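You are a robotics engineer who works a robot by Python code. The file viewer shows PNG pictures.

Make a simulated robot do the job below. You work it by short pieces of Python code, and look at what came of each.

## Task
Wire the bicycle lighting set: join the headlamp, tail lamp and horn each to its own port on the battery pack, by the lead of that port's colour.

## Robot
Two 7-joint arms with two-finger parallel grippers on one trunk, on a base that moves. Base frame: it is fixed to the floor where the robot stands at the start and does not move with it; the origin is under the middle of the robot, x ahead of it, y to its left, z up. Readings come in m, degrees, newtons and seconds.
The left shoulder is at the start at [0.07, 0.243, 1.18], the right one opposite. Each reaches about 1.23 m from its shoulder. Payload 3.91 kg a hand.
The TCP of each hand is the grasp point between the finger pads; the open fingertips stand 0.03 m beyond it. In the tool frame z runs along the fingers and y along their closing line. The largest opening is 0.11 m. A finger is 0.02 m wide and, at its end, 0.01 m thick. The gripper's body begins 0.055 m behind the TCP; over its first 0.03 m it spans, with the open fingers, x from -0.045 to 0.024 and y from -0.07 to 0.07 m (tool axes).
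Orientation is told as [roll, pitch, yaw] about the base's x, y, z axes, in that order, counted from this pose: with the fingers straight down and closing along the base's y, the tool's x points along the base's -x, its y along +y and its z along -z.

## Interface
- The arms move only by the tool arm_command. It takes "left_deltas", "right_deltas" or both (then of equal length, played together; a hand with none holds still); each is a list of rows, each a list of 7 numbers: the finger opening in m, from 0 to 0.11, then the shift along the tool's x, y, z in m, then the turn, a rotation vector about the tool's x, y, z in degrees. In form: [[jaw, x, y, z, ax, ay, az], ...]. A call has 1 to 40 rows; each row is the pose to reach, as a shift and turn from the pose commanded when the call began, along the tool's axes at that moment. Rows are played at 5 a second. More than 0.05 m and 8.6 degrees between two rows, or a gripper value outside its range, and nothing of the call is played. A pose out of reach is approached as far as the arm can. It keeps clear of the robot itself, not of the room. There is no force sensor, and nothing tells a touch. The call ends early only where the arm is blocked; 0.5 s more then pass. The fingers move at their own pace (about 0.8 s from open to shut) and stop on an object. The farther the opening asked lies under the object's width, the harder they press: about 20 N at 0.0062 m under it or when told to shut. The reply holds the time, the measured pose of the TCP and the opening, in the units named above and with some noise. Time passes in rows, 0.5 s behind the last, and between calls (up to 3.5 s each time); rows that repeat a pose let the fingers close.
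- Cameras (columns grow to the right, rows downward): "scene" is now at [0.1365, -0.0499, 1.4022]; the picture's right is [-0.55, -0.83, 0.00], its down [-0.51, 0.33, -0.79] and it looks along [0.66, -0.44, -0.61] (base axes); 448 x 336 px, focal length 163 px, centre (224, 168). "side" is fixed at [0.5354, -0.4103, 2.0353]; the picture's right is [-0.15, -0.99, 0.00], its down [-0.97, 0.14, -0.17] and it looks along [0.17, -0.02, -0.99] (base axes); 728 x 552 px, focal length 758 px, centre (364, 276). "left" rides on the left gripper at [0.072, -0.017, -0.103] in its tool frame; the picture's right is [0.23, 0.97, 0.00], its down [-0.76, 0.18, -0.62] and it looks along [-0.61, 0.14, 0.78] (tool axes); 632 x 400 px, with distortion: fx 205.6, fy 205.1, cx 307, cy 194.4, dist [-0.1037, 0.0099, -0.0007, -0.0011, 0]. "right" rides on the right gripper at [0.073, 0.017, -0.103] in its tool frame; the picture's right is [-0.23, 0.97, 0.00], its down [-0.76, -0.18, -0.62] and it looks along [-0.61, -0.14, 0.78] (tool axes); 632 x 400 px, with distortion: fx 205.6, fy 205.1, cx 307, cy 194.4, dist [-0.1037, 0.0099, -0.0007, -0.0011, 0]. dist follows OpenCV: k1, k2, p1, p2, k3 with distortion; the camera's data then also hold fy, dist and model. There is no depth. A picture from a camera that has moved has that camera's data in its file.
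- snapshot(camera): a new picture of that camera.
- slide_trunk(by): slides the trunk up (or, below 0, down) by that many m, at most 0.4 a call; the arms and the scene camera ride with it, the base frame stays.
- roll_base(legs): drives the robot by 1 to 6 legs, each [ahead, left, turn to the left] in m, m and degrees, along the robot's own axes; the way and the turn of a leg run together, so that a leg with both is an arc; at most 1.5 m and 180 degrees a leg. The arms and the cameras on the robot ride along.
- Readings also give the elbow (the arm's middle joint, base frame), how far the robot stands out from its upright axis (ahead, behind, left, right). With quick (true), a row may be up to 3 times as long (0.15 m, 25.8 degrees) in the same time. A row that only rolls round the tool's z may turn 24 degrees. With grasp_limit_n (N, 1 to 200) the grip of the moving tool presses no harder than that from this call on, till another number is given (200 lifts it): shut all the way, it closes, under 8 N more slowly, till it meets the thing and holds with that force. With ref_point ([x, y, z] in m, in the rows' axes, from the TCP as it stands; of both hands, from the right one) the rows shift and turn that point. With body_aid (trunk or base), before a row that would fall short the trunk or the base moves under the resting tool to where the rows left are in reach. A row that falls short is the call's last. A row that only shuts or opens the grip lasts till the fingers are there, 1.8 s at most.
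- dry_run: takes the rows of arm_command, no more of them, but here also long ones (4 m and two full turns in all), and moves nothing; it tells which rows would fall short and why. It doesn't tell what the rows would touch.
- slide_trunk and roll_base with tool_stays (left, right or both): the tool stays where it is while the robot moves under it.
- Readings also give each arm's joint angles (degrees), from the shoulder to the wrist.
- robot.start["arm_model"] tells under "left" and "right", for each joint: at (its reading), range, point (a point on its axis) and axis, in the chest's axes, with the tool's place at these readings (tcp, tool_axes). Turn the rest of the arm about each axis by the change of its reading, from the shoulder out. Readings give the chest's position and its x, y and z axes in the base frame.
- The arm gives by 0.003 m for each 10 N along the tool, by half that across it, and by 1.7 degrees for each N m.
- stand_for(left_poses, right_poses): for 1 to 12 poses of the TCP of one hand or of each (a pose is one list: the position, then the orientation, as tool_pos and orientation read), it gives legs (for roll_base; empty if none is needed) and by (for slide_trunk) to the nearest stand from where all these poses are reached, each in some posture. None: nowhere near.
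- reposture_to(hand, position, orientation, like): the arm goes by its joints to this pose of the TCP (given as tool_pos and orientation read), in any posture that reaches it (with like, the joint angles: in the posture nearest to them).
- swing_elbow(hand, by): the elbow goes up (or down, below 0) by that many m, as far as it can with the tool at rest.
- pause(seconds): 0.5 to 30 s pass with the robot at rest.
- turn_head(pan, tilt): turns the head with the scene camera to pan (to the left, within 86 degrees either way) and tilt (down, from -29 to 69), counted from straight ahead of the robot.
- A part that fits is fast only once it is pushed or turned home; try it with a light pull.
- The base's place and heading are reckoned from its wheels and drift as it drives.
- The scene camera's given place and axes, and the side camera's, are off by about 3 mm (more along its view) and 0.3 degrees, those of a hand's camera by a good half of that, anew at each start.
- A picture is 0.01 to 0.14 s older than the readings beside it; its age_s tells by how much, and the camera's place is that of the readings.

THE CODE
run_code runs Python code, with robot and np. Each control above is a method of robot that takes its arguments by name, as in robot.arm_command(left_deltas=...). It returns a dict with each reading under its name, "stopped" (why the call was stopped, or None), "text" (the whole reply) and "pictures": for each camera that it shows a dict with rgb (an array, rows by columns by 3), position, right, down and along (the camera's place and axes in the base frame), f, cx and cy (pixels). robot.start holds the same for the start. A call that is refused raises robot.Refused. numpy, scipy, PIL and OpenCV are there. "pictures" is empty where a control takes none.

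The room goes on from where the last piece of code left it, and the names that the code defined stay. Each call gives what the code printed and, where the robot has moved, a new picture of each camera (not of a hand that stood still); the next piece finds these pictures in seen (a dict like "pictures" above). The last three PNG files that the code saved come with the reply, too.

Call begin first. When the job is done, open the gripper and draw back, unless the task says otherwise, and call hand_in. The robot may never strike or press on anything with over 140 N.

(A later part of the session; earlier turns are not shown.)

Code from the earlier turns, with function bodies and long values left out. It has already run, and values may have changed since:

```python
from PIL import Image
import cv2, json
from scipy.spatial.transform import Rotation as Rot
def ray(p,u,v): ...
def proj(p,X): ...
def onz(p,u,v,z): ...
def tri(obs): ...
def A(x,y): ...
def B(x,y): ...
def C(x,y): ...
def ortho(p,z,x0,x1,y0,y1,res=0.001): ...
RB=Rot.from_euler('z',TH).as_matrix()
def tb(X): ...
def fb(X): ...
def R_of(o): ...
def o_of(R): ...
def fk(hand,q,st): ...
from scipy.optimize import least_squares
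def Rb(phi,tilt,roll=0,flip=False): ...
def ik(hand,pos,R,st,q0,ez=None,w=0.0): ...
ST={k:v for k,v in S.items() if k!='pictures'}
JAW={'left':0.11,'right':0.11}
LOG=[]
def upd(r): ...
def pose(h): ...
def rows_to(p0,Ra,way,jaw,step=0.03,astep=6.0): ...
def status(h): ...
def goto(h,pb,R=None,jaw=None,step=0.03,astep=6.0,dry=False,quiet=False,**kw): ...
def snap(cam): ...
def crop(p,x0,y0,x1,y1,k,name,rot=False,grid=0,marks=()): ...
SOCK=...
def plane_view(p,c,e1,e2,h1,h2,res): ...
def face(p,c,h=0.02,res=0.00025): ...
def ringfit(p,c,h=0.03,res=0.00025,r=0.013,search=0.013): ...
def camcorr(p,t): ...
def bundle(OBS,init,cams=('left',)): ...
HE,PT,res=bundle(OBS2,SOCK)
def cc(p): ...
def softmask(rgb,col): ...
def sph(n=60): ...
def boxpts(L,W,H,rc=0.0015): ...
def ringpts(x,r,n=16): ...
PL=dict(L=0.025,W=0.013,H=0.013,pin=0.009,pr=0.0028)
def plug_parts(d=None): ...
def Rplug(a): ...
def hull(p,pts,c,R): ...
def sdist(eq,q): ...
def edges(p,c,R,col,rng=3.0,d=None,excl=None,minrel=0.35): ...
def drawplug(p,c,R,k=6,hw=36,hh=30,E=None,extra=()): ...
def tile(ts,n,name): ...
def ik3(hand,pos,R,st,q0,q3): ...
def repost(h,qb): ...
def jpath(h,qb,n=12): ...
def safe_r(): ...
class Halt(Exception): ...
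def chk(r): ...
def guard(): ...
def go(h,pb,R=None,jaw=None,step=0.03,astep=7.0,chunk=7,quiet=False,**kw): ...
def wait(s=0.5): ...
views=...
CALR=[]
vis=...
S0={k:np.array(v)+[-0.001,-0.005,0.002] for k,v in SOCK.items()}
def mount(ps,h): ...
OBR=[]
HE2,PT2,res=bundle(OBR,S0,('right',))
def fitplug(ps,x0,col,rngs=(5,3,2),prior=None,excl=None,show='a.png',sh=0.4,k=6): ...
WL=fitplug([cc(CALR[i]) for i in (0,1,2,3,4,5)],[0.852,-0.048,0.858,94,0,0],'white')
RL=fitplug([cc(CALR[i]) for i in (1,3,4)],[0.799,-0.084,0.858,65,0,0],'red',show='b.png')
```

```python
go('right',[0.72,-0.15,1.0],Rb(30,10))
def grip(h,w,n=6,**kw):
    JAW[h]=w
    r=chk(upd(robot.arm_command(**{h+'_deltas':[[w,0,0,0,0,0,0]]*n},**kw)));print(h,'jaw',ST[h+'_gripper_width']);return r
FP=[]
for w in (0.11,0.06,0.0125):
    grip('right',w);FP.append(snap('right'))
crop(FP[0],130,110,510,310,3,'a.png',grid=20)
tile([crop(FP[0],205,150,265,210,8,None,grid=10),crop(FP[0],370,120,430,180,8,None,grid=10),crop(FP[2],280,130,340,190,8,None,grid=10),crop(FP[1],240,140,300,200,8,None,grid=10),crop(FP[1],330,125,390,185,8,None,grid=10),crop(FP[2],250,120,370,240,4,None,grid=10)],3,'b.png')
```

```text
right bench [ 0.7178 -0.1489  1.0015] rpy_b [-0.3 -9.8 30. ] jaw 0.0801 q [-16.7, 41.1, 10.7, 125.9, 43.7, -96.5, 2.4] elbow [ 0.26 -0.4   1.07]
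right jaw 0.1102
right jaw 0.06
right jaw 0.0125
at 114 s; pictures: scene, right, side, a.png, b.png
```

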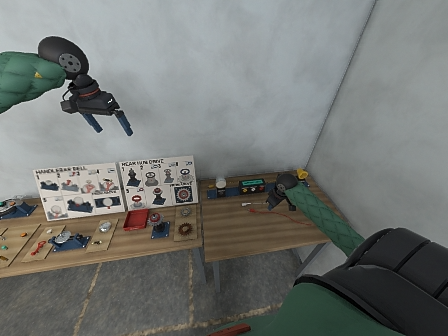

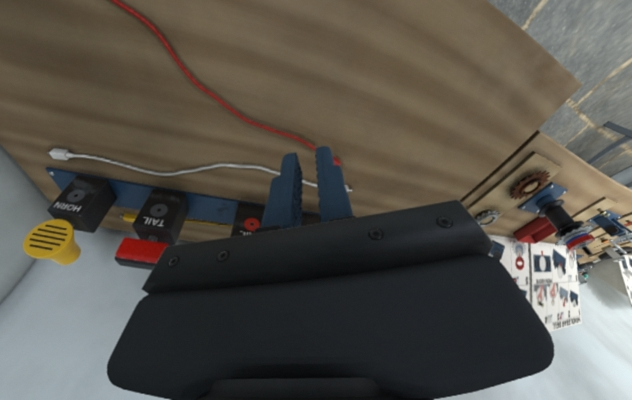

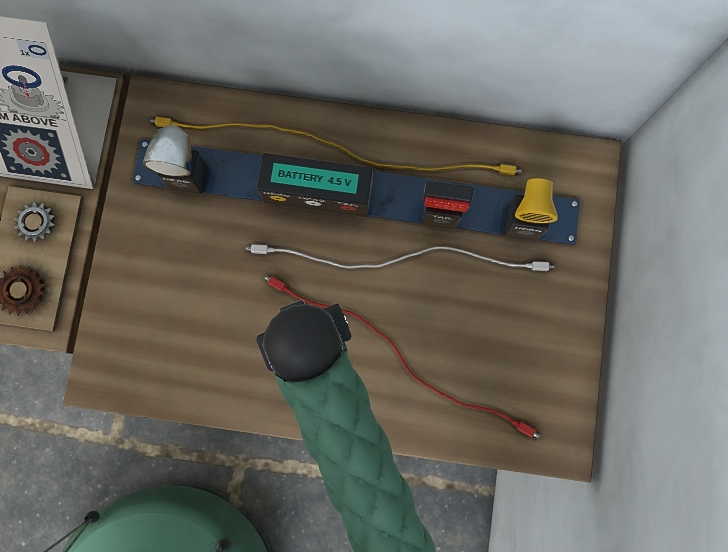

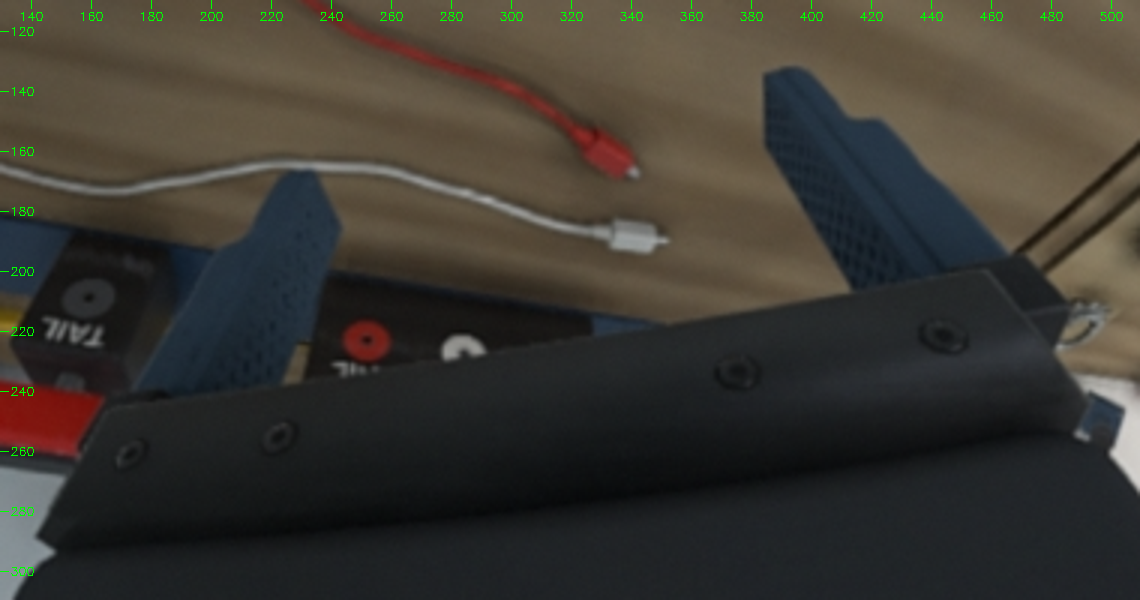

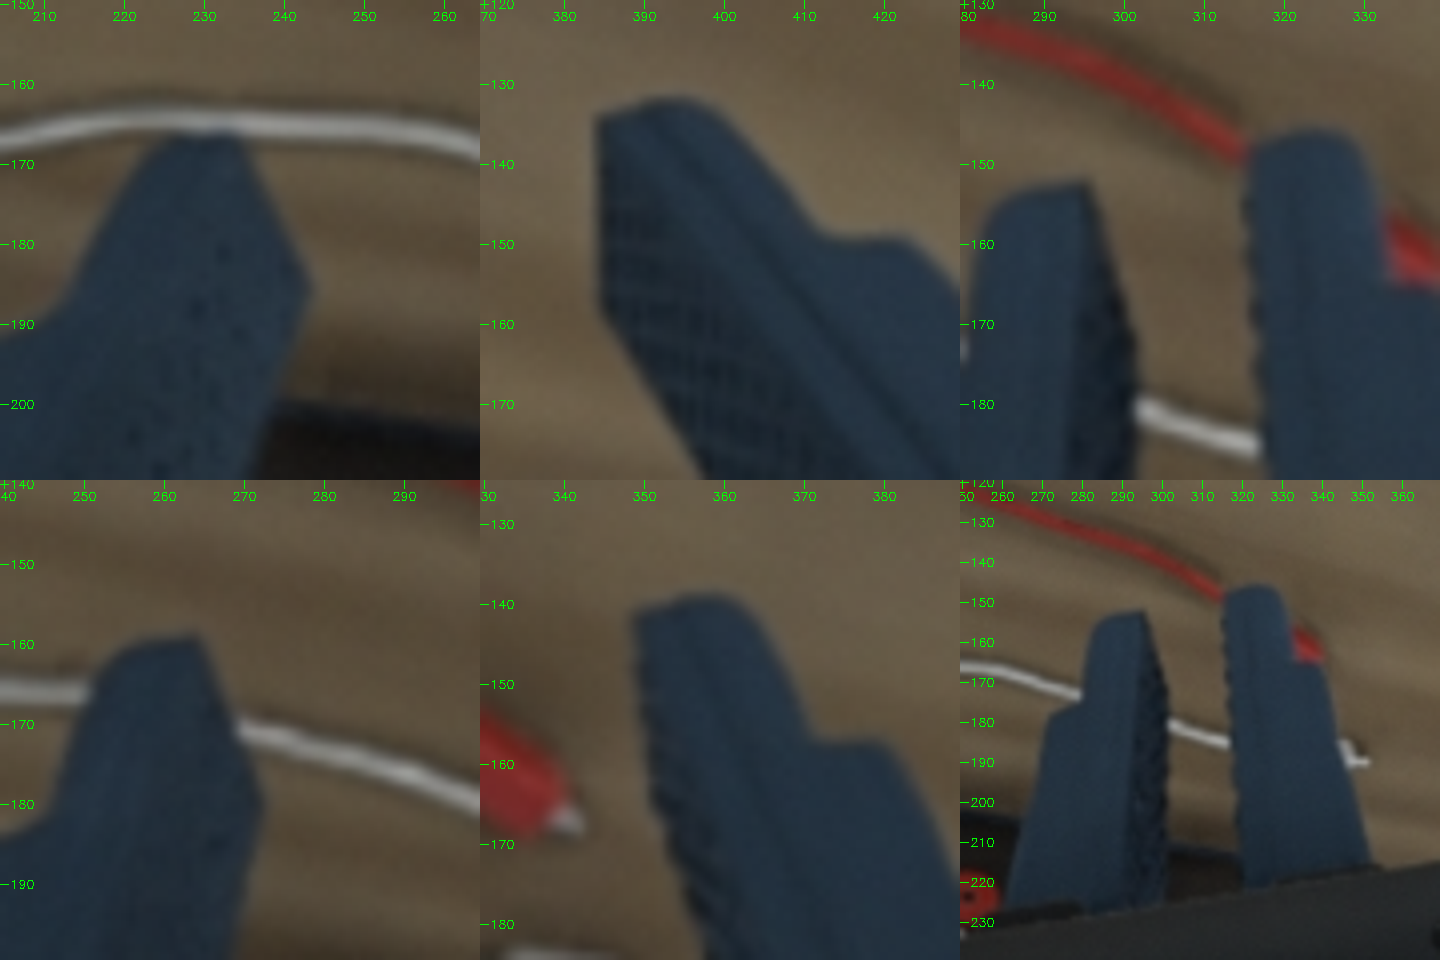

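```python
allR=[p for p in LOG if p['cam']=='right']
mo,ms,mR=mount(allR,'right');print(len(allR),mo,ms)
MOUNT={'right':(np.array([0.0727,0.0168,-0.1032]),mR)}
allL=[p for p in LOG if p['cam']=='left'][:7]
ml=mount(allL,'left');MOUNT['left']=(np.array([0.072,-0.0173,-0.1026]),ml[2])
def toolcam(h,t=None):
    o,M=MOUNT[h];p={k:CALR[0][k] for k in('f','fy','cx','cy','dist')};p.update(position=o,right=M[:,0],down=M[:,1],along=M[:,2])
    return p if t is None else camcorr(p,t)
fo=[(.1102,-1,1,234.0,165.6),(.1102,-1,-1,243.7,185.7),(.1102,1,1,383.7,133.6),(.1102,1,-1,384.3,158.7),(.06,-1,1,264.4,158.7),(.06,-1,-1,272.4,179.8),(.06,1,1,348.4,141.0),(.0125,-1,1,295.5,152.0),(.0125,-1,-1,302,174),(.0125,1,1,315,147.6)]
for t in (None,HE['right']):
    tc=toolcam('right',t)
    def f(x): return np.concatenate([proj(tc,[x[0]+sx*x[3],x[1]+sy*(w/2+x[4]),x[2]])-[u,v] for w,sy,sx,u,v in fo])
    s=least_squares(f,[0,0,.03,.01,0],x_scale=.001);print(s.x*1000,np.abs(s.fun).max())
tc=toolcam('right')
for uv in [(143,291),(493,245),(165,245),(459,200),(108,372),(553,350),(150,296),(489,255)]:
    o,d=ray(tc,*uv);print(uv,o+d*(0.024-o[0])/d[0])
```

```text
11 [ 0.0726  0.0159 -0.1037] [0.0009 0.0008 0.0007]
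[-1.5209  0.287  31.5728  9.8043  1.0333] 0.5290489466250392
[-1.5392 -0.6732 27.2372  9.8202  1.023 ] 0.5012134897859255
(143, 291) [ 0.024  -0.0495 -0.0756]
(493, 245) [ 0.024   0.0537 -0.0749]
(165, 245) [ 0.024  -0.0519 -0.0561]
(459, 200) [ 0.024   0.0542 -0.0573]
(108, 372) [ 0.024  -0.0469 -0.099 ]
(553, 350) [ 0.024   0.0513 -0.099 ]
(150, 296) [ 0.024  -0.0452 -0.0774]
(489, 255) [ 0.024   0.051  -0.0773]
at 114 s; pictures: none, as the robot has not moved
```

```python
ks=sorted(S0)
def f(x):
    r=[]
    ids=sorted({o[0]['id'] for o in OBR})
    for p,k,uv in OBR:
        i=ks.index(k);j=ids.index(p['id'])
        r+=list((proj(camcorr(p,x[:6]),fb(x[8+3*i:11+3*i]+x[26+3*j:29+3*j]))-uv)/0.2)
    tc=toolcam('right',x[:6])
    for w,sy,sx,u,v in fo: r+=list((proj(tc,[sx*x[6],sy*(w/2+x[7]),0.030])-[u,v])/0.4)
    return np.r_[r,x[:3]/.002,x[3:6]/np.radians(.2),x[26:]/0.0005]
s=least_squares(f,np.r_[np.zeros(6),.01,.001,np.concatenate([S0[k] for k in ks]),np.zeros(24)],x_scale=.001,loss='soft_l1')
HE['right']=s.x[:6];print(s.x[:3]*1e3,np.degrees(s.x[3:6]),s.x[6:8])
SK={k:s.x[8+3*i:11+3*i] for i,k in enumerate(ks)};print(SK);print((s.x[26:].reshape(-1,3)*1e3).round(1))
def toolpose(p):
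    o,M=MOUNT[p['cam']];Mc=np.array([p['right'],p['down'],p['along']]).T
    R=Rot.from_matrix(Mc@M.T).as_matrix();return tb(np.array(p['position'])-R@o),RB.T@R     # bench axes
WL=fitplug([cc(CALR[i]) for i in (0,1,2,3,4,5)],WL,'white',show=None)
RL=fitplug([cc(CALR[i]) for i in (1,3,4)],RL,'red',show=None)
go('right',[0.845,-0.065,0.95],Rb(94,28),jaw=0.04)
wait(0.7);pA=snap('right');print(toolpose(pA)[0])
x=fitplug([cc(pA)],WL,'white',prior=lambda y:np.r_[(y[2]-WL[2])/.0003,y[4:6]/1])
```

```text
[-0.5042 -0.3122 -1.7539] [-0.0444 -0.0215 -0.1375] [0.0098 0.0009]
{'head': array([0.929 , 0.0865, 0.8997]), 'horn': array([ 0.9249, -0.4537,  0.9017]), 'rp': array([ 0.9272, -0.1792,  0.9006]), 'tail': array([ 0.9257, -0.3241,  0.9013]), 'wp': array([ 0.9276, -0.1243,  0.9003]), 'yp': array([ 0.9281, -0.0692,  0.9002])}
[[-0.2  0.   0.7]
 [ 0.1 -0.2 -1.3]
 [-0.2 -0.4 -0.1]
 [ 0.5  0.2 -0. ]
 [-0.1 -0.1 -0.1]
 [-0.3  0.3  0.1]
 [ 0.9  1.4  0.1]
 [-0.1 -0.4  0. ]]
plug [ 0.8524 -0.0463  0.857  94.3516  0.0928  1.3009] grow -0.00 shifts [-0.6 -0.2  1.   0.8  0.   0.4 -0.9 -0.1  0.  -0.5 -0.2  0.2] rms 0.18 [68, 58, 74, 57, 81, 77]
plug [ 0.8013 -0.0827  0.8562 67.456   0.4023  0.695 ] grow -0.22 shifts [-0.1  0.4 -0.5 -0.2  0.1 -0.1] rms 0.21 [85, 79, 82]
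right bench [ 0.8431 -0.0634  0.9541] rpy_b [ -0.  -27.6  93.7] jaw 0.0394 q [3.2, 44.5, -6.9, 103.5, 69.5, -84.9, -62.7] elbow [ 0.39 -0.38  1.09]
[ 0.8427 -0.0636  0.9536]
plug [ 0.8527 -0.0479  0.857  94.2985 -0.1301 -0.3383] grow 0.12 shifts [ 0. -0.] rms 0.15 [51]
at 118 s; pictures: scene, right, side, a.png
```

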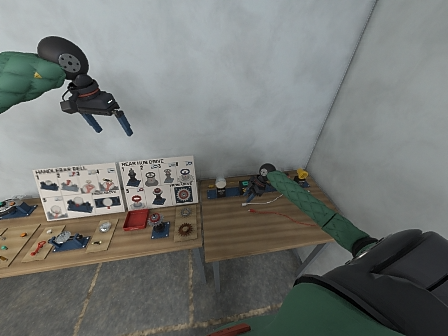

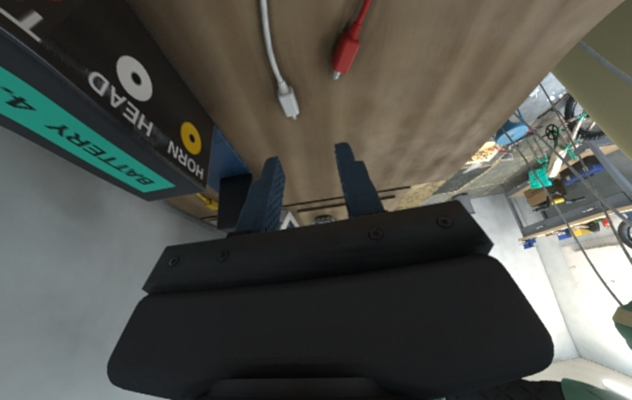

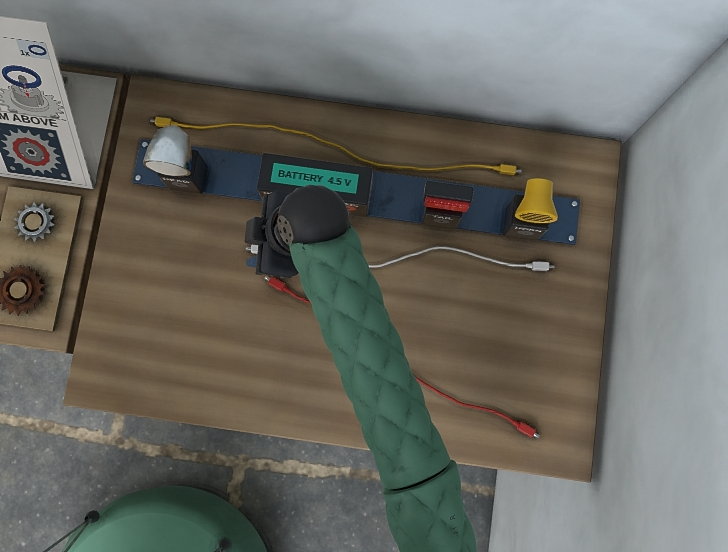

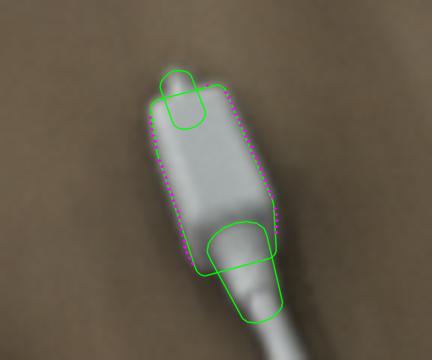

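```python
def Rbb(phi,tilt,roll=0): return RB.T@Rb(phi,tilt,roll)
def fine(h,pb,Rbn,step=0.01,astep=4,settle=0.6,n=1,tol=0.0004,verbose=True,**kw):
    "move to a bench-axes pose, using the camera's steady pose data as the reading"
    p=snap(h)
    for i in range(n):
        p0,Ra=toolpose(p)
        if i and np.linalg.norm(p0-pb)<tol and np.degrees(Rot.from_matrix(Ra.T@Rbn).magnitude())<0.4:break
        rows=rows_to(p0,Ra,[(np.array(pb,float),Rbn)],JAW[h],step,astep)
        chk(upd(robot.arm_command(**{h+'_deltas':rows},**kw)));wait(settle);p=snap(h)
        if h=='right' and tb(ST['right_elbow'])[1]<-0.49: raise Halt('elbow near wall')
    p0,Ra=toolpose(p)
    if verbose: print(h,'at',p0,'err mm',((p0-pb)*1e3).round(1),'deg %.1f'%np.degrees(Rot.from_matrix(Ra.T@Rbn).magnitude()),'elbow',tb(ST[h+'_elbow']).round(2))
    return p
def grasp_pose(x,tilt,fwd=0.0012,clear=0.0011,zt=None):
    R=Rbb(x[3],tilt);d=np.array([np.cos(np.radians(x[3])),np.sin(np.radians(x[3])),0])
    T=np.array(x[:3])+fwd*d;T[2]=(x[2]-0.00625 if zt is None else zt)+clear+0.01*np.sin(np.radians(tilt))
    return T-0.03*R[:,2],R
def fingers(p,w=None):
    p0,R=toolpose(p);w=p['st'][p['cam']+'_gripper_width'] if w is None else w
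    return [np.array([[.01,s*w/2,0.0],[.01,s*w/2,.03],[-.01,s*w/2,.03],[-.01,s*w/2,0.0]])@R.T+p0 for s in(1,-1)]
flat=lambda z,s=.0003:(lambda y:np.r_[(y[2]-z)/s,y[4:6]/1])
JAW['right']=0.034
tp,Rg=grasp_pose(WL,28)
pB=fine('right',tp+[0,0,0.02],Rg,n=2)
WL2=fitplug([cc(pA),cc(pB)],WL,'white',prior=flat(0.8566,0.0005),show=None)
Image.fromarray(drawplug(cc(pB),WL2[:3],Rplug(WL2[3:]),k=8,hw=55,hh=45,extra=fingers(pB))).save('a.png')
```

```text
right at [ 0.8536 -0.0591  0.9015] err mm [ 0.3  0.  -1.5] deg 0.6 elbow [ 0.4  -0.36  1.07]
plug [ 0.8523 -0.0477  0.8568 94.426  -0.4195 -0.3049] grow 0.19 shifts [ 0.4 -0.1 -0.4 -0.1] rms 0.19 [51, 56]
at 121 s; pictures: scene, right, side, a.png
```

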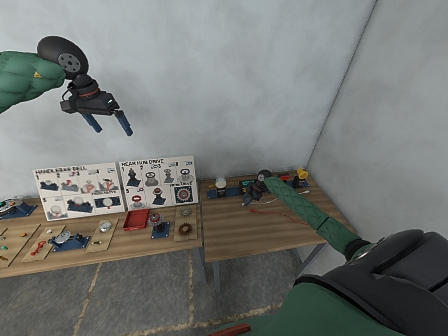

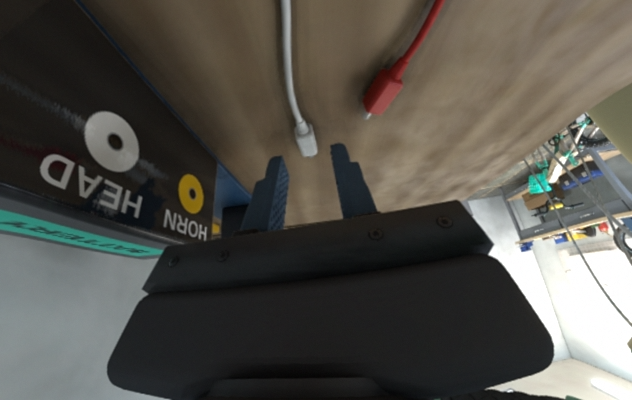

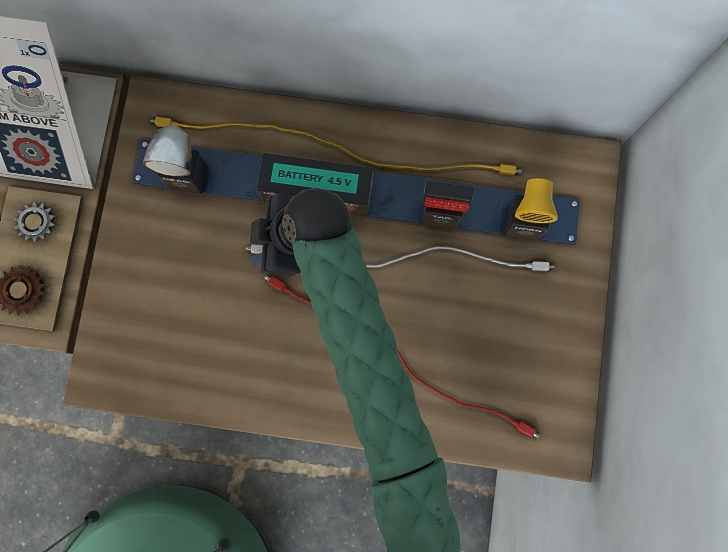

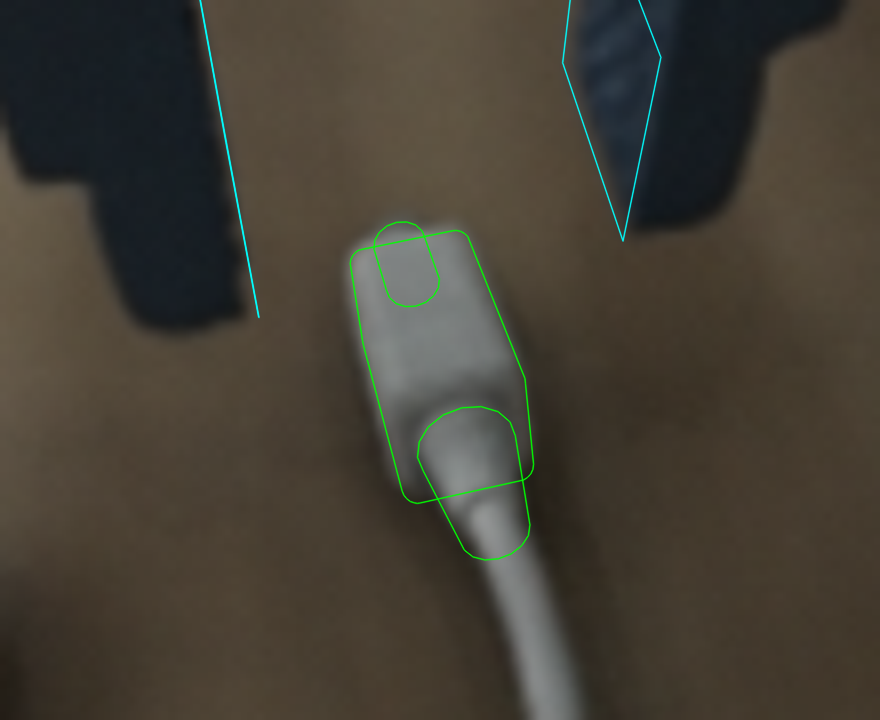

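```python
tp,Rg=grasp_pose(WL2,28,zt=0.8503)
pC=fine('right',tp+[0,0,0.001],Rg,step=0.005,n=1)
wait(0.5);pC=snap('right');print((toolpose(pC)[0]-tp)*1e3)
x=fitplug([cc(pC)],WL2,'white',prior=flat(0.8566,0.0003),show=None)
Image.fromarray(drawplug(cc(pC),x[:3],Rplug(x[3:]),k=8,hw=55,hh=45,extra=fingers(pC))).save('a.png')
```

```text
right at [ 0.853  -0.0621  0.8842] err mm [-0.3 -1.5  0.6] deg 0.4 elbow [ 0.4  -0.36  1.07]
[-0.303  -1.5257  1.6333]
plug [ 0.8522 -0.0477  0.8566 95.1315 -0.5876 -0.1956] grow 0.23 shifts [-0.  -0.1] rms 0.22 [55]
at 123 s; pictures: scene, right, side, a.png
```

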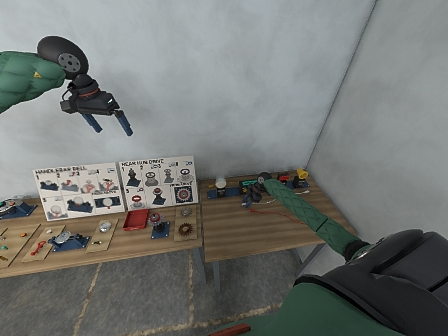

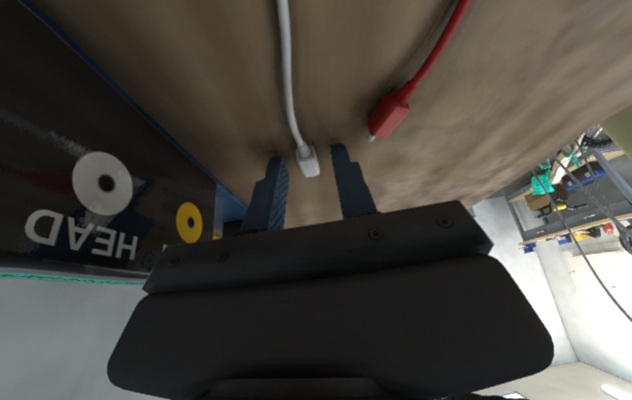

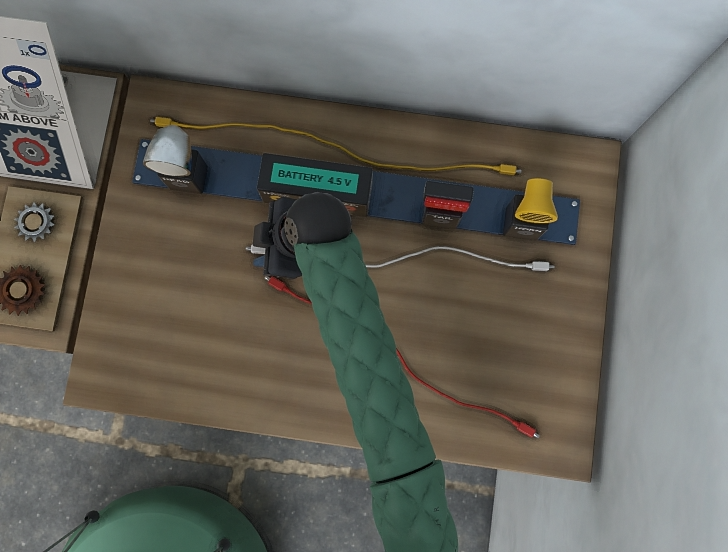

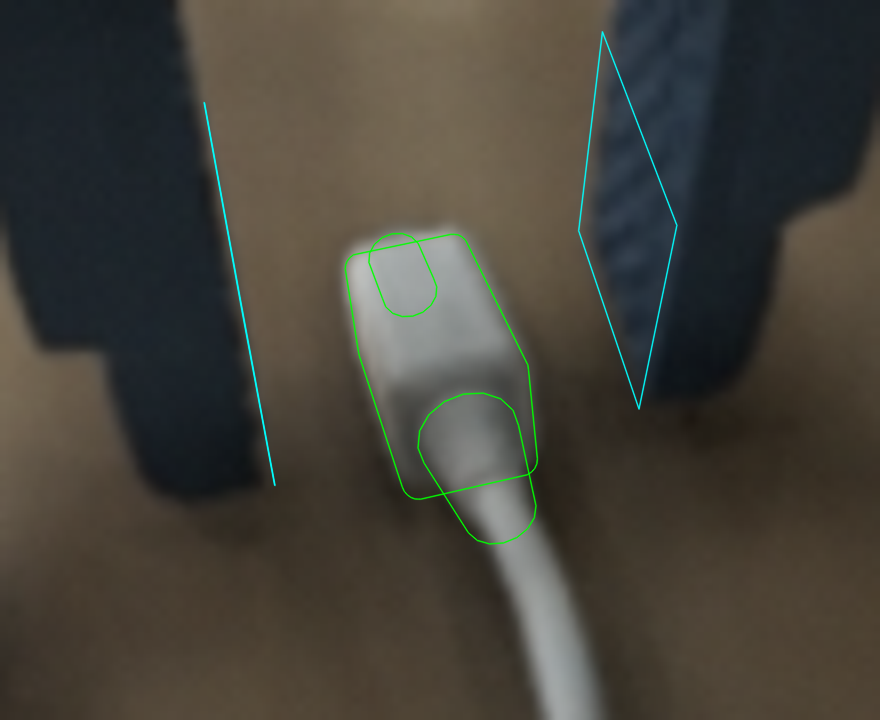

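```python
pD=fine('right',tp,Rg,step=0.005,n=1)
def intool(p,x):
    p0,R=toolpose(p);return R.T@(np.array(x[:3])-p0),R.T@Rplug(x[3:6])
def inworld(p,g):
    p0,R=toolpose(p);return np.r_[p0+R@g[0],Rot.from_matrix(R@g[1]).as_euler('ZYX',degrees=True)]
x=fitplug([cc(pD)],WL2,'white',prior=flat(0.8566,0.0003),show=None);print(intool(pD,x)[0])
grip('right',0.016,4);grip('right',0.0,6)
pE=snap('right');print(toolpose(pE)[0])
G=intool(pE,x);print(G[0])
p0,R_=toolpose(pE)
pF=fine('right',p0+[-0.01,0,0.04],R_,step=0.01)
xf=inworld(pF,G)
tile([drawplug(cc(pE),x[:3],Rplug(x[3:]),k=8,hw=35,hh=40),drawplug(cc(pF),xf[:3],Rplug(xf[3:]),k=8,hw=35,hh=40)],2,'a.png');print(ST['right_gripper_width'])
```

```text
right at [ 0.8542 -0.0593  0.8841] err mm [0.9 1.3 1.5] deg 0.5 elbow [ 0.4  -0.36  1.06]
plug [ 0.852  -0.0453  0.8567 95.4332 -0.6812 -0.0847] grow 0.35 shifts [-0.  -0.1] rms 0.27 [55]
[0.0002 0.001  0.0308]
right jaw 0.0155
right jaw 0.0121
[ 0.8556 -0.0595  0.8823]
[-0.0009  0.0023  0.0294]
right at [ 0.8423 -0.0599  0.923 ] err mm [-3.4 -0.4  0.7] deg 0.2 elbow [ 0.39 -0.37  1.08]
0.0121
at 129 s; pictures: scene, right, side, a.png
```

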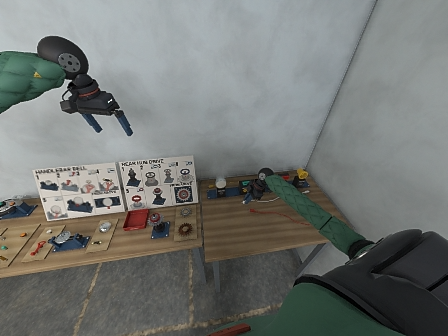

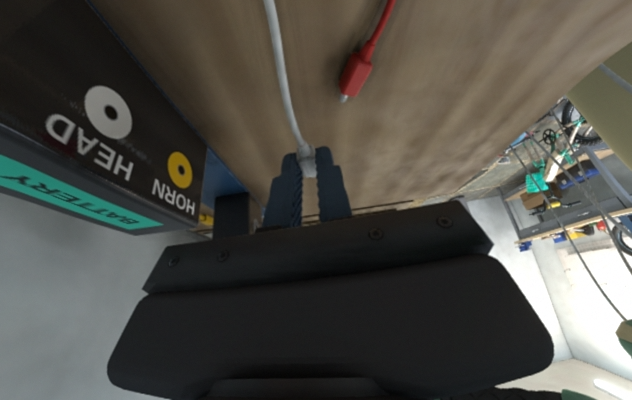

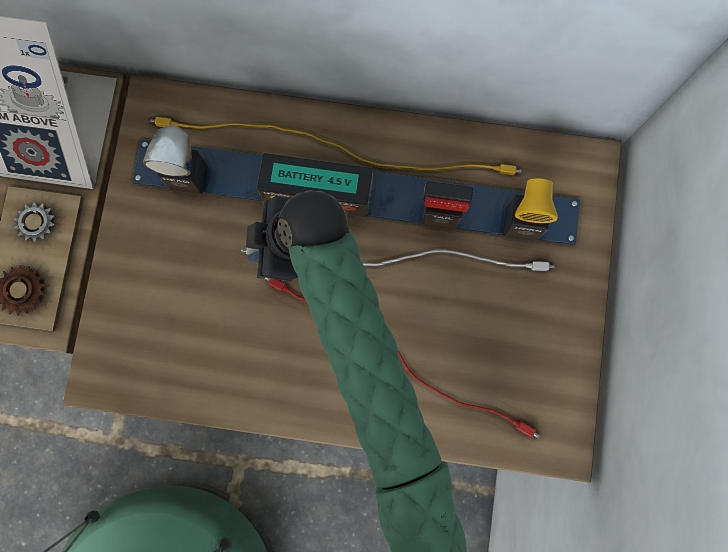

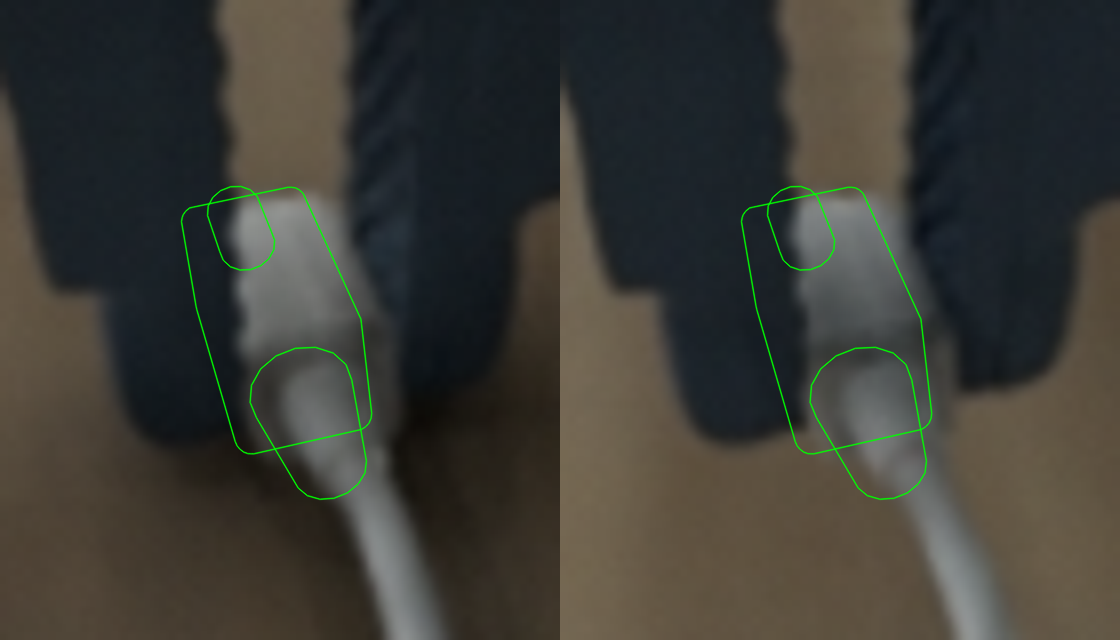

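```python
G=(np.array([-0.0006,0.0,0.0296]),Rbb(0,28).T@np.eye(3))
TIP=PL['L']/2+PL['pin']
PHI=-0.45
def ins_pose(k,gap,G,tilt=None,dv=0,dz=0,phi=PHI):
    "tool pose with the pin's tip 'gap' before the socket face"
    Rp=Rplug([phi,0,0]);R=Rp@G[1].T
    c=SK[k]+[0,dv,dz]-Rp[:,0]*(gap+TIP)
    return c-R@G[0],R
go('right',[0.84,0.02,0.945],Rb(45,28),step=0.015,astep=5)
tp,Ri=ins_pose('head',0.03,G)
go('right',tp+[0,0,0.005],RB@Ri,step=0.015,astep=5)
go('left',[0.74,0.36,1.2],Rb(-20,10))
print(robot.dry_run(left_deltas=rows_to(*pose('left'),[(fb([0.83,0.26,0.97]),Rb(-20,15))],0.11))['text'])
```

```text
right bench [0.8401 0.0197 0.9447] rpy_b [  0.  -28.   45.1] jaw 0.0121 q [-0.2, 29.9, -4.6, 112.9, 37.5, -79.7, -13.1] elbow [ 0.34 -0.28  1.  ]
right bench [0.864  0.0862 0.9289] rpy_b [ -0.2 -28.5  -0.2] jaw 0.0121 q [3.8, 11.7, -5.8, 110.4, 0.5, -86.3, 24.5] elbow [ 0.34 -0.12  0.94]
left bench [0.7392 0.3615 1.1997] rpy_b [  0.2 -10.2 -20. ] jaw 0.1102 q [79.9, 33.9, -87.5, 117.8, -107.0, 84.3, -132.2] elbow [0.47 0.82 1.39]
every row is in reach
at 139 s; pictures: scene, right, left, side
```

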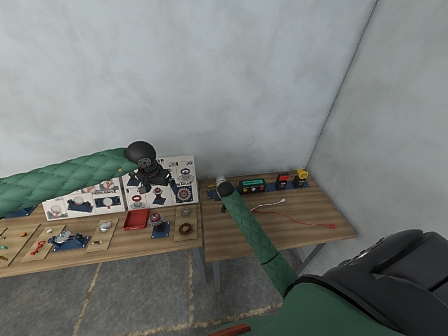

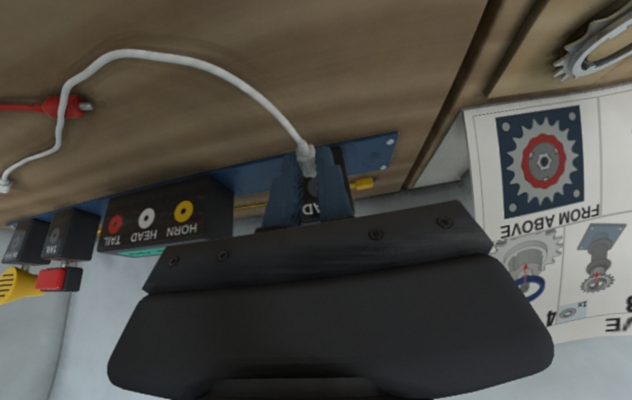

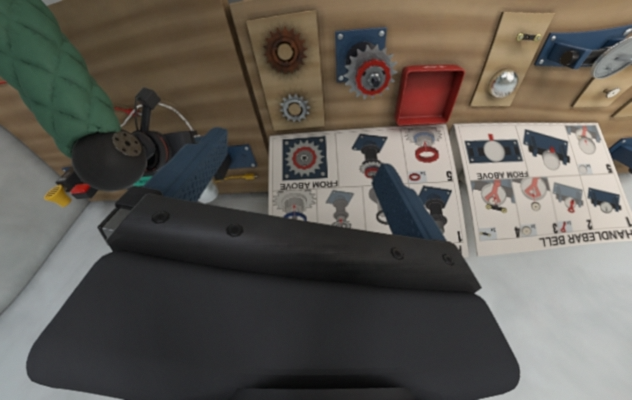

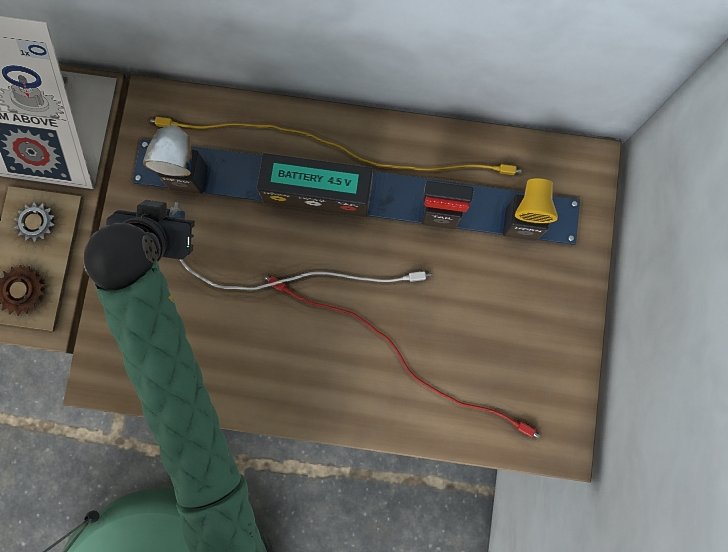

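```python
def bx(x0,x1,y0,y1,z0,z1): return np.array([[x0,y0,z0],[x1,y1,z1]],float)
def hand_boxes(h,w):
    s=1 if h=='right' else -1;yy=max(0.054,w/2+0.016)
    return [bx(-.01,.01,w/2,w/2+.011,0.01,.03),bx(-.01,.01,-w/2-.011,-w/2,0.01,.03),bx(-.01,.01,w/2,w/2+.018,-.055,.01),bx(-.01,.01,-w/2-.018,-w/2,-.055,.01),
      bx(-.024,.024,-yy,yy,-.12,-.055),bx(-.045,-.024,-.02,.02,-.105,-.055),bx(-.04,.04,-.04,.04,-.16,-.11),bx(-.047,.047,-.047,.047,-.24,-.145),
      bx(.04,.102,s*.02-.022,s*.02+.022,-.14,-.092)]
def boxsamples(b,d=0.012):
    ax=[np.linspace(b[0,i],b[1,i],max(2,int(np.ceil((b[1,i]-b[0,i])/d))+1)) for i in range(3)]
    g=np.stack(np.meshgrid(*ax,indexing='ij'),-1).reshape(-1,3)
    return g[(np.isclose(g,b[0])|np.isclose(g,b[1])).any(1)]
_hp={}
def hand_pts(h,w):
    if (h,w) not in _hp:_hp[h,w]=np.vstack([boxsamples(b) for b in hand_boxes(h,w)])
    return _hp[h,w]
def dbox(P,b):
    q=np.maximum(b[0]-P,P-b[1]);return np.linalg.norm(np.maximum(q,0),axis=1)+np.minimum(q.max(1),0)
ENV={'table':bx(.56,1.12,-.6,3,.7,.85),'plate':bx(.93,1.008,-.545,.18,.85,.856),'batt':bx(.927,1.0,-.212,-.037,.85,.936),
 'headbase':bx(.928,.99,.06,.113,.85,.935),'lamp':bx(.922,1.005,.05,.123,.935,1.01),'tail':bx(.922,.99,-.362,-.286,.85,.985),'horn':bx(.92,1.0,-.487,-.42,.85,1.0),
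 'back':bx(1.115,2,-2,3,0,3),'right':bx(-1,2,-2,-.604,0,3),'gears':bx(.62,.9,.25,.38,.85,.88),'hub':bx(.66,.83,.39,.52,.85,1.02)}
def clear_env(P):
    o={k:dbox(P,b).min() for k,b in ENV.items()}
    m=(P[:,1]>0.21)&(P[:,2]<1.2)
    o['poster']=((0.912+0.3*(P[m,2]-.85)-P[m,0])*.95).min() if m.any() else 1
    k=min(o,key=o.get);return o[k],k
def clear_hand(P,h,w,p0,R):
    Q=(P-p0)@R;return min(dbox(Q,b).min() for b in hand_boxes(h,w))
def best_obs(k,Gx,n=6000,seed=0,phis=(-42,10),az=58):
    rng=np.random.default_rng(seed);tgt=SK[k]-[0.004,0,0];out=[]
    rp=[ins_pose(k,g,Gx) for g in(-0.009,0.03)];tc=toolcam('left')
    for i in range(n):
        ph,tl,ro=rng.uniform(*phis),rng.uniform(0,45),rng.uniform(-30,5)
        a,e,d=np.radians(rng.uniform(az,az+12)),np.radians(rng.uniform(10,40)),rng.uniform(.14,.25)
        cam=tgt+d*np.array([-np.cos(a)*np.cos(e),np.sin(a)*np.cos(e),np.sin(e)])
        R=Rbb(ph,tl,ro);p0=cam-R@MOUNT['left'][0];t=R.T@(tgt-p0);dd=t-MOUNT['left'][0]
        if dd[2]<0.02 or np.degrees(np.arctan2(-dd[0],dd[2]))>38: continue
        if dd@tc['along']/np.linalg.norm(dd)<0.55: continue
        uv=proj(tc,t)
        if not(30<uv[0]<265 and 30<uv[1]<215):continue
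        P=hand_pts('left',0.0)@R.T+p0
        c1=clear_env(P)
        if c1[0]<0.022:continue
        c2=min(clear_hand(P,'right',0.035,*x) for x in rp)
        if c2<0.03:continue
        out.append((d+0.05*e,d,p0,(ph,tl,ro),np.degrees([a,e]),uv,c1,c2))
    out.sort(key=lambda o:o[0]);return out
print(clear_env(hand_pts('right',0.0125)@ins_pose('head',-0.009,G)[1].T+ins_pose('head',-0.009,G)[0]))
for o in best_obs('head',G,20000)[:6]:print(o[1:])
```

```text
(np.float64(0.003008614447400748), 'headbase')
(0.24967306300508832, array([0.9229, 0.1907, 1.0145]), (-40.961492684796426, 44.560168872299506, -7.743407378576684), array([61.8318, 33.6598]), array([259.744 ,  74.4955]), (np.float64(0.024437696623388988), 'poster'), np.float64(0.039192406333753455))
at 139 s; pictures: none, as the robot has not moved
```

```python
def best_obs(k,Gx,n=6000,seed=0,phis=(-56,30),az=55,dmax=.25):
    rng=np.random.default_rng(seed);tgt=SK[k]-[0.004,0,0];out=[]
    rp=[ins_pose(k,g,Gx) for g in(-0.009,0.03)];tc=toolcam('left')
    for i in range(n):
        ph,tl,ro=rng.uniform(*phis),rng.uniform(-20,45),rng.uniform(-50,20)
        a,e,d=np.radians(rng.uniform(az,az+20)),np.radians(rng.uniform(10,42)),rng.uniform(.14,dmax)
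        cam=tgt+d*np.array([-np.cos(a)*np.cos(e),np.sin(a)*np.cos(e),np.sin(e)])
        R=Rbb(ph,tl,ro);p0=cam-R@MOUNT['left'][0];t=R.T@(tgt-p0);dd=t-MOUNT['left'][0]
        if dd[2]<0.02 or np.degrees(np.arctan2(-dd[0],dd[2]))>38: continue
        if dd@tc['along']/np.linalg.norm(dd)<0.55: continue
        uv=proj(tc,t)
        if not(30<uv[0]<600 and 30<uv[1]<215) or (255<uv[0]<360 and uv[1]>115):continue
        P=hand_pts('left',0.0)@R.T+p0
        c1=clear_env(P)
        if c1[0]<0.022:continue
        c2=min(clear_hand(P,'right',0.035,*x) for x in rp)
        if c2<0.03:continue
        out.append((d+0.05*e,round(d,3),p0,np.round((ph,tl,ro)),np.degrees([a,e]).round(),uv.round(),c1,round(c2,3)))
    out.sort(key=lambda o:o[0]);return out
for o in best_obs('head',G,100000)[:12]:print(o[1:])
```

```text
(0.232, array([0.9003, 0.1909, 0.945 ]), array([-54.,  44.,   4.]), array([58., 17.]), array([255., 152.]), (np.float64(0.03021056615231844), 'poster'), np.float64(0.03))
(0.242, array([0.8959, 0.2058, 0.947 ]), array([-50.,  43.,   9.]), array([56., 17.]), array([236., 155.]), (np.float64(0.024074440139341943), 'poster'), np.float64(0.036))
(0.241, array([0.8866, 0.2004, 0.933 ]), array([-24.,  27., -25.]), array([55., 22.]), array([250., 165.]), (np.float64(0.02258920662451189), 'poster'), np.float64(0.04))
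(0.245, array([0.892 , 0.2088, 0.9388]), array([-46.,  39.,   3.]), array([55., 17.]), array([238., 166.]), (np.float64(0.022516089469970416), 'poster'), np.float64(0.039))
(0.233, array([0.8712, 0.2081, 0.9279]), array([ 13., -15., -34.]), array([55., 36.]), array([208., 139.]), (np.float64(0.022189427232865534), 'poster'), np.float64(0.053))
(0.241, array([0.9097, 0.1985, 0.9877]), array([ -4.,  38., -42.]), array([55., 28.]), array([291.,  76.]), (np.float64(0.025600462654128745), 'poster'), np.float64(0.035))
(0.248, array([0.8847, 0.2065, 0.9336]), array([-33.,  31., -17.]), array([56., 20.]), array([250., 172.]), (np.float64(0.0259129285772054), 'poster'), np.float64(0.043))
(0.243, array([0.8883, 0.1986, 0.9451]), array([-26.,  25., -21.]), array([55., 26.]), array([253., 163.]), (np.float64(0.023578420801039654), 'poster'), np.float64(0.034))
(0.244, array([0.8789, 0.2043, 0.9292]), array([-14.,  14., -33.]), array([55., 26.]), array([242., 170.]), (np.float64(0.023404912188345915), 'poster'), np.float64(0.047))
(0.248, array([0.8927, 0.2068, 0.9525]), array([-39.,  39.,  -6.]), array([56., 21.]), array([245., 149.]), (np.float64(0.02544959513214071), 'poster'), np.float64(0.04))
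(0.246, array([0.9035, 0.2009, 0.9613]), array([-50.,  38.,  -1.]), array([61., 24.]), array([252., 148.]), (np.float64(0.023725524956522713), 'poster'), np.float64(0.038))
(0.248, array([0.8953, 0.2024, 0.9571]), array([-49.,  36.,   2.]), array([57., 23.]), array([249., 157.]), (np.float64(0.02760650539189714), 'poster'), np.float64(0.034))
at 139 s; pictures: none, as the robot has not moved
```

```python
def check(h,pb,Rn,w,other=None):
    P=hand_pts(h,w)@Rn.T+np.array(pb);c=clear_env(P)
    if other is None:
        oh='left' if h=='right' else 'right';pp,RR=pose(oh);other=(oh,JAW[oh] if JAW[oh]>0 else .0125,tb(pp),RB.T@RR)
    return round(c[0],3),c[1],round(clear_hand(P,*other),3)
def checkpath(h,pb,Rn,w):
    pp,RR=pose(h);pp=tb(pp);RR=RB.T@RR;rv=Rot.from_matrix(RR.T@Rn).as_rotvec()
    cs=[check(h,pp+(np.array(pb)-pp)*s,RR@Rot.from_rotvec(rv*s).as_matrix(),w) for s in np.linspace(0,1,13)]
    return min(cs,key=lambda c:c[0])[:2],min(c[2] for c in cs)
ob=([0.872,0.212,0.94],Rbb(-35,28,-12))
print(check('left',*ob,0.004))
mid=([0.80,0.25,1.05],Rbb(-30,22,-8));print(checkpath('left',*mid,0.11))
go('left',mid[0],RB@mid[1],jaw=0.004)
print(checkpath('left',*ob,0.004))
go('left',ob[0],RB@ob[1],step=0.015)
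wait(0.6)
pL=snap('left');pR=snap('right')
xr=inworld(pR,G);print(xr)
def showpair(pL,pR,k,G,name='a.png'):
    xr=inworld(pR,G);a=np.linspace(0,2*np.pi,40)
    rings=[SK[k]+r*np.stack([0*a,np.cos(a),np.sin(a)],1) for r in(0.013,0.003)]
    ts=[drawplug(cc(p),xr[:3],Rplug(xr[3:]),k=7,hw=45,hh=40,extra=rings) for p in (pL,pR)]
    raw=[]
    for p in (pL,pR):
        u,v=proj(cc(p),fb(xr[:3])).round().astype(int);raw.append(crop(p,u-45,v-40,u+45,v+40,7,None,rot=True))
    tile(ts+raw,2,name)
showpair(pL,pR,'head',G)
```

```text
(np.float64(0.04), 'poster', np.float64(0.044))
((np.float64(0.064), 'hub'), np.float64(0.044))
left bench [0.8012 0.2494 1.0486] rpy_b [ -8.1 -21.9 -30. ] jaw 0.0046 q [68.1, 24.4, -90.7, 104.4, -118.5, 63.0, -144.9] elbow [0.5  0.74 1.28]
((np.float64(0.04), 'poster'), np.float64(0.045))
left bench [0.873  0.2099 0.9398] rpy_b [-12.  -27.8 -34.9] jaw 0.0046 q [62.3, 17.0, -91.7, 86.3, -114.7, 48.8, -162.5] elbow [0.52 0.68 1.22]
[ 0.8774  0.0834  0.9039 -0.2564 -0.3444 -0.1012]
at 144 s; pictures: scene, left, side, a.png
```

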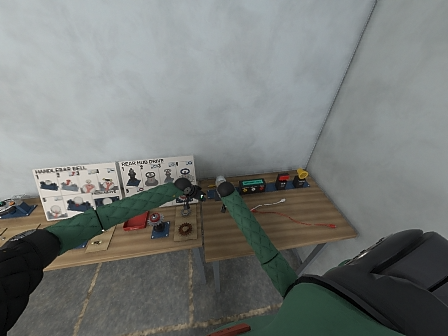

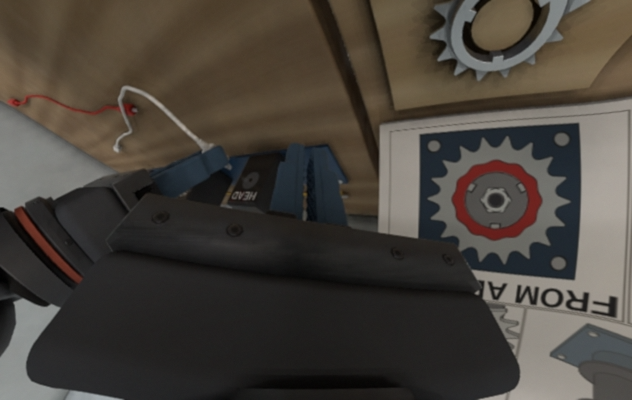

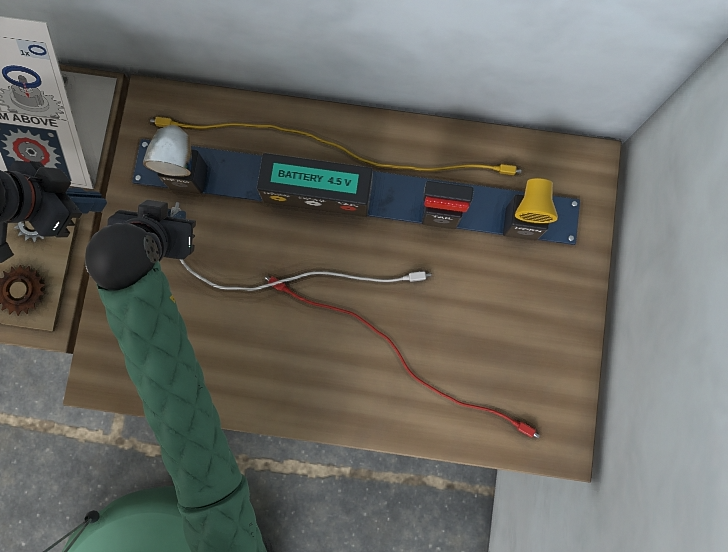

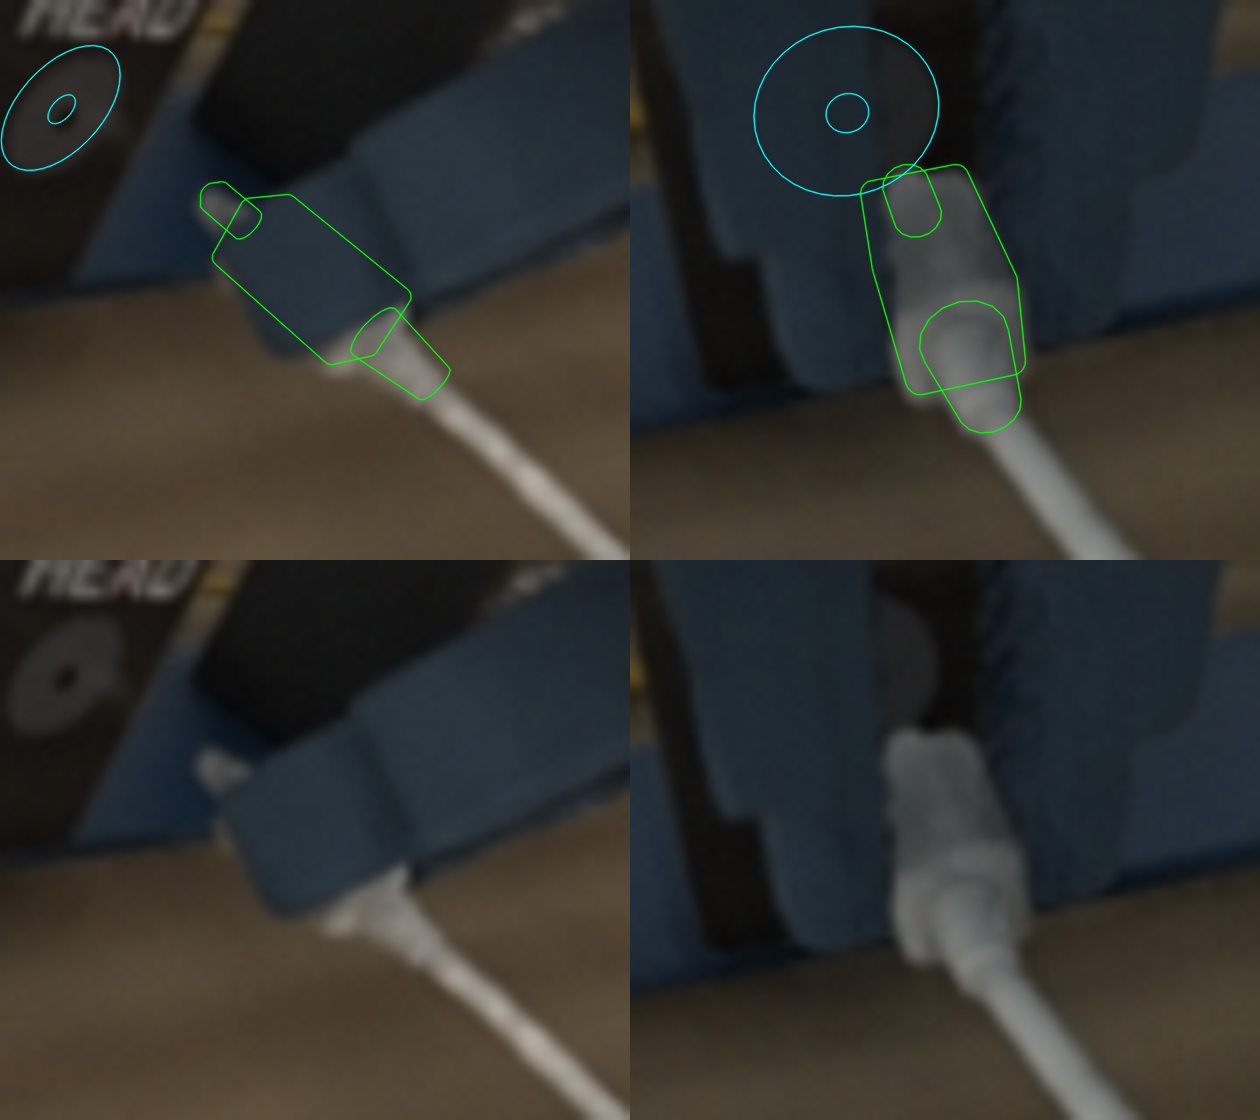

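```python
def snapavg(cam,n=4):
    ps=[snap(cam) for i in range(n)];p=ps[-1]
    p['rgb']=np.mean([q['rgb'].astype(np.float32) for q in ps],0).round().astype(np.uint8)
    for q in ps[:-1]: q['rgb']=None
    return p
def showpair(pL,pR,k,G,name='a.png',gain=1.8,hw=34,hh=28,kk=9):
    xr=inworld(pR,G);a=np.linspace(0,2*np.pi,40)
    rings=[SK[k]+r*np.stack([0*a,np.cos(a),np.sin(a)],1) for r in(0.013,0.003)]
    ts=[];raw=[]
    for p in (pL,pR):
        if p is None: continue
        q=cc(p);q=dict(q,rgb=np.clip(p['rgb'].astype(float)*gain,0,255).astype(np.uint8))
        u,v=proj(q,fb(xr[:3]+Rplug(xr[3:])[:,0]*0.015)).round().astype(int);x0,y0=u-hw,v-hh
        im=crop(q,x0,y0,x0+2*hw,y0+2*hh,kk,None);raw.append(im[::-1,::-1]);im=im.copy()
        T=lambda z:(((np.asarray(z)-[x0,y0]+.5)*kk-.5)*16).round().astype(np.int32)
        for pts in plug_parts(): cv2.polylines(im,[T(hull(q,pts,xr[:3],Rplug(xr[3:]))[0])],True,(0,255,0),1,cv2.LINE_AA,4)
        for ex in rings: cv2.polylines(im,[T(proj(q,fb(ex)))],True,(0,255,255),1,cv2.LINE_AA,4)
        ts.append(im[::-1,::-1])
    tile(ts+raw,len(ts),name)
    tip=xr[:3]+Rplug(xr[3:])[:,0]*TIP;print('model tip - socket (mm)',((tip-SK[k])*1e3).round(1),'angles',xr[3:].round(1))
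tp,Ri=ins_pose('head',0.012,G,dz=0.0005);fine('right',tp,Ri,step=0.005)
tp,Ri=ins_pose('head',0.004,G,dz=0.0005);fine('right',tp,Ri,step=0.003)
pL=snapavg('left');pR=snapavg('right');showpair(pL,pR,'head',G)
```

```text
right at [0.8804 0.0878 0.9284] err mm [-0.6  1.   2.3] deg 0.4 elbow [ 0.35 -0.11  0.95]
right at [0.889  0.0879 0.9265] err mm [0.1 1.1 0.4] deg 0.3 elbow [ 0.36 -0.11  0.95]
model tip - socket (mm) [-4.   1.3  0.8] angles [-0.2  0.2 -0. ]
at 148 s; pictures: scene, right, side, a.png
```

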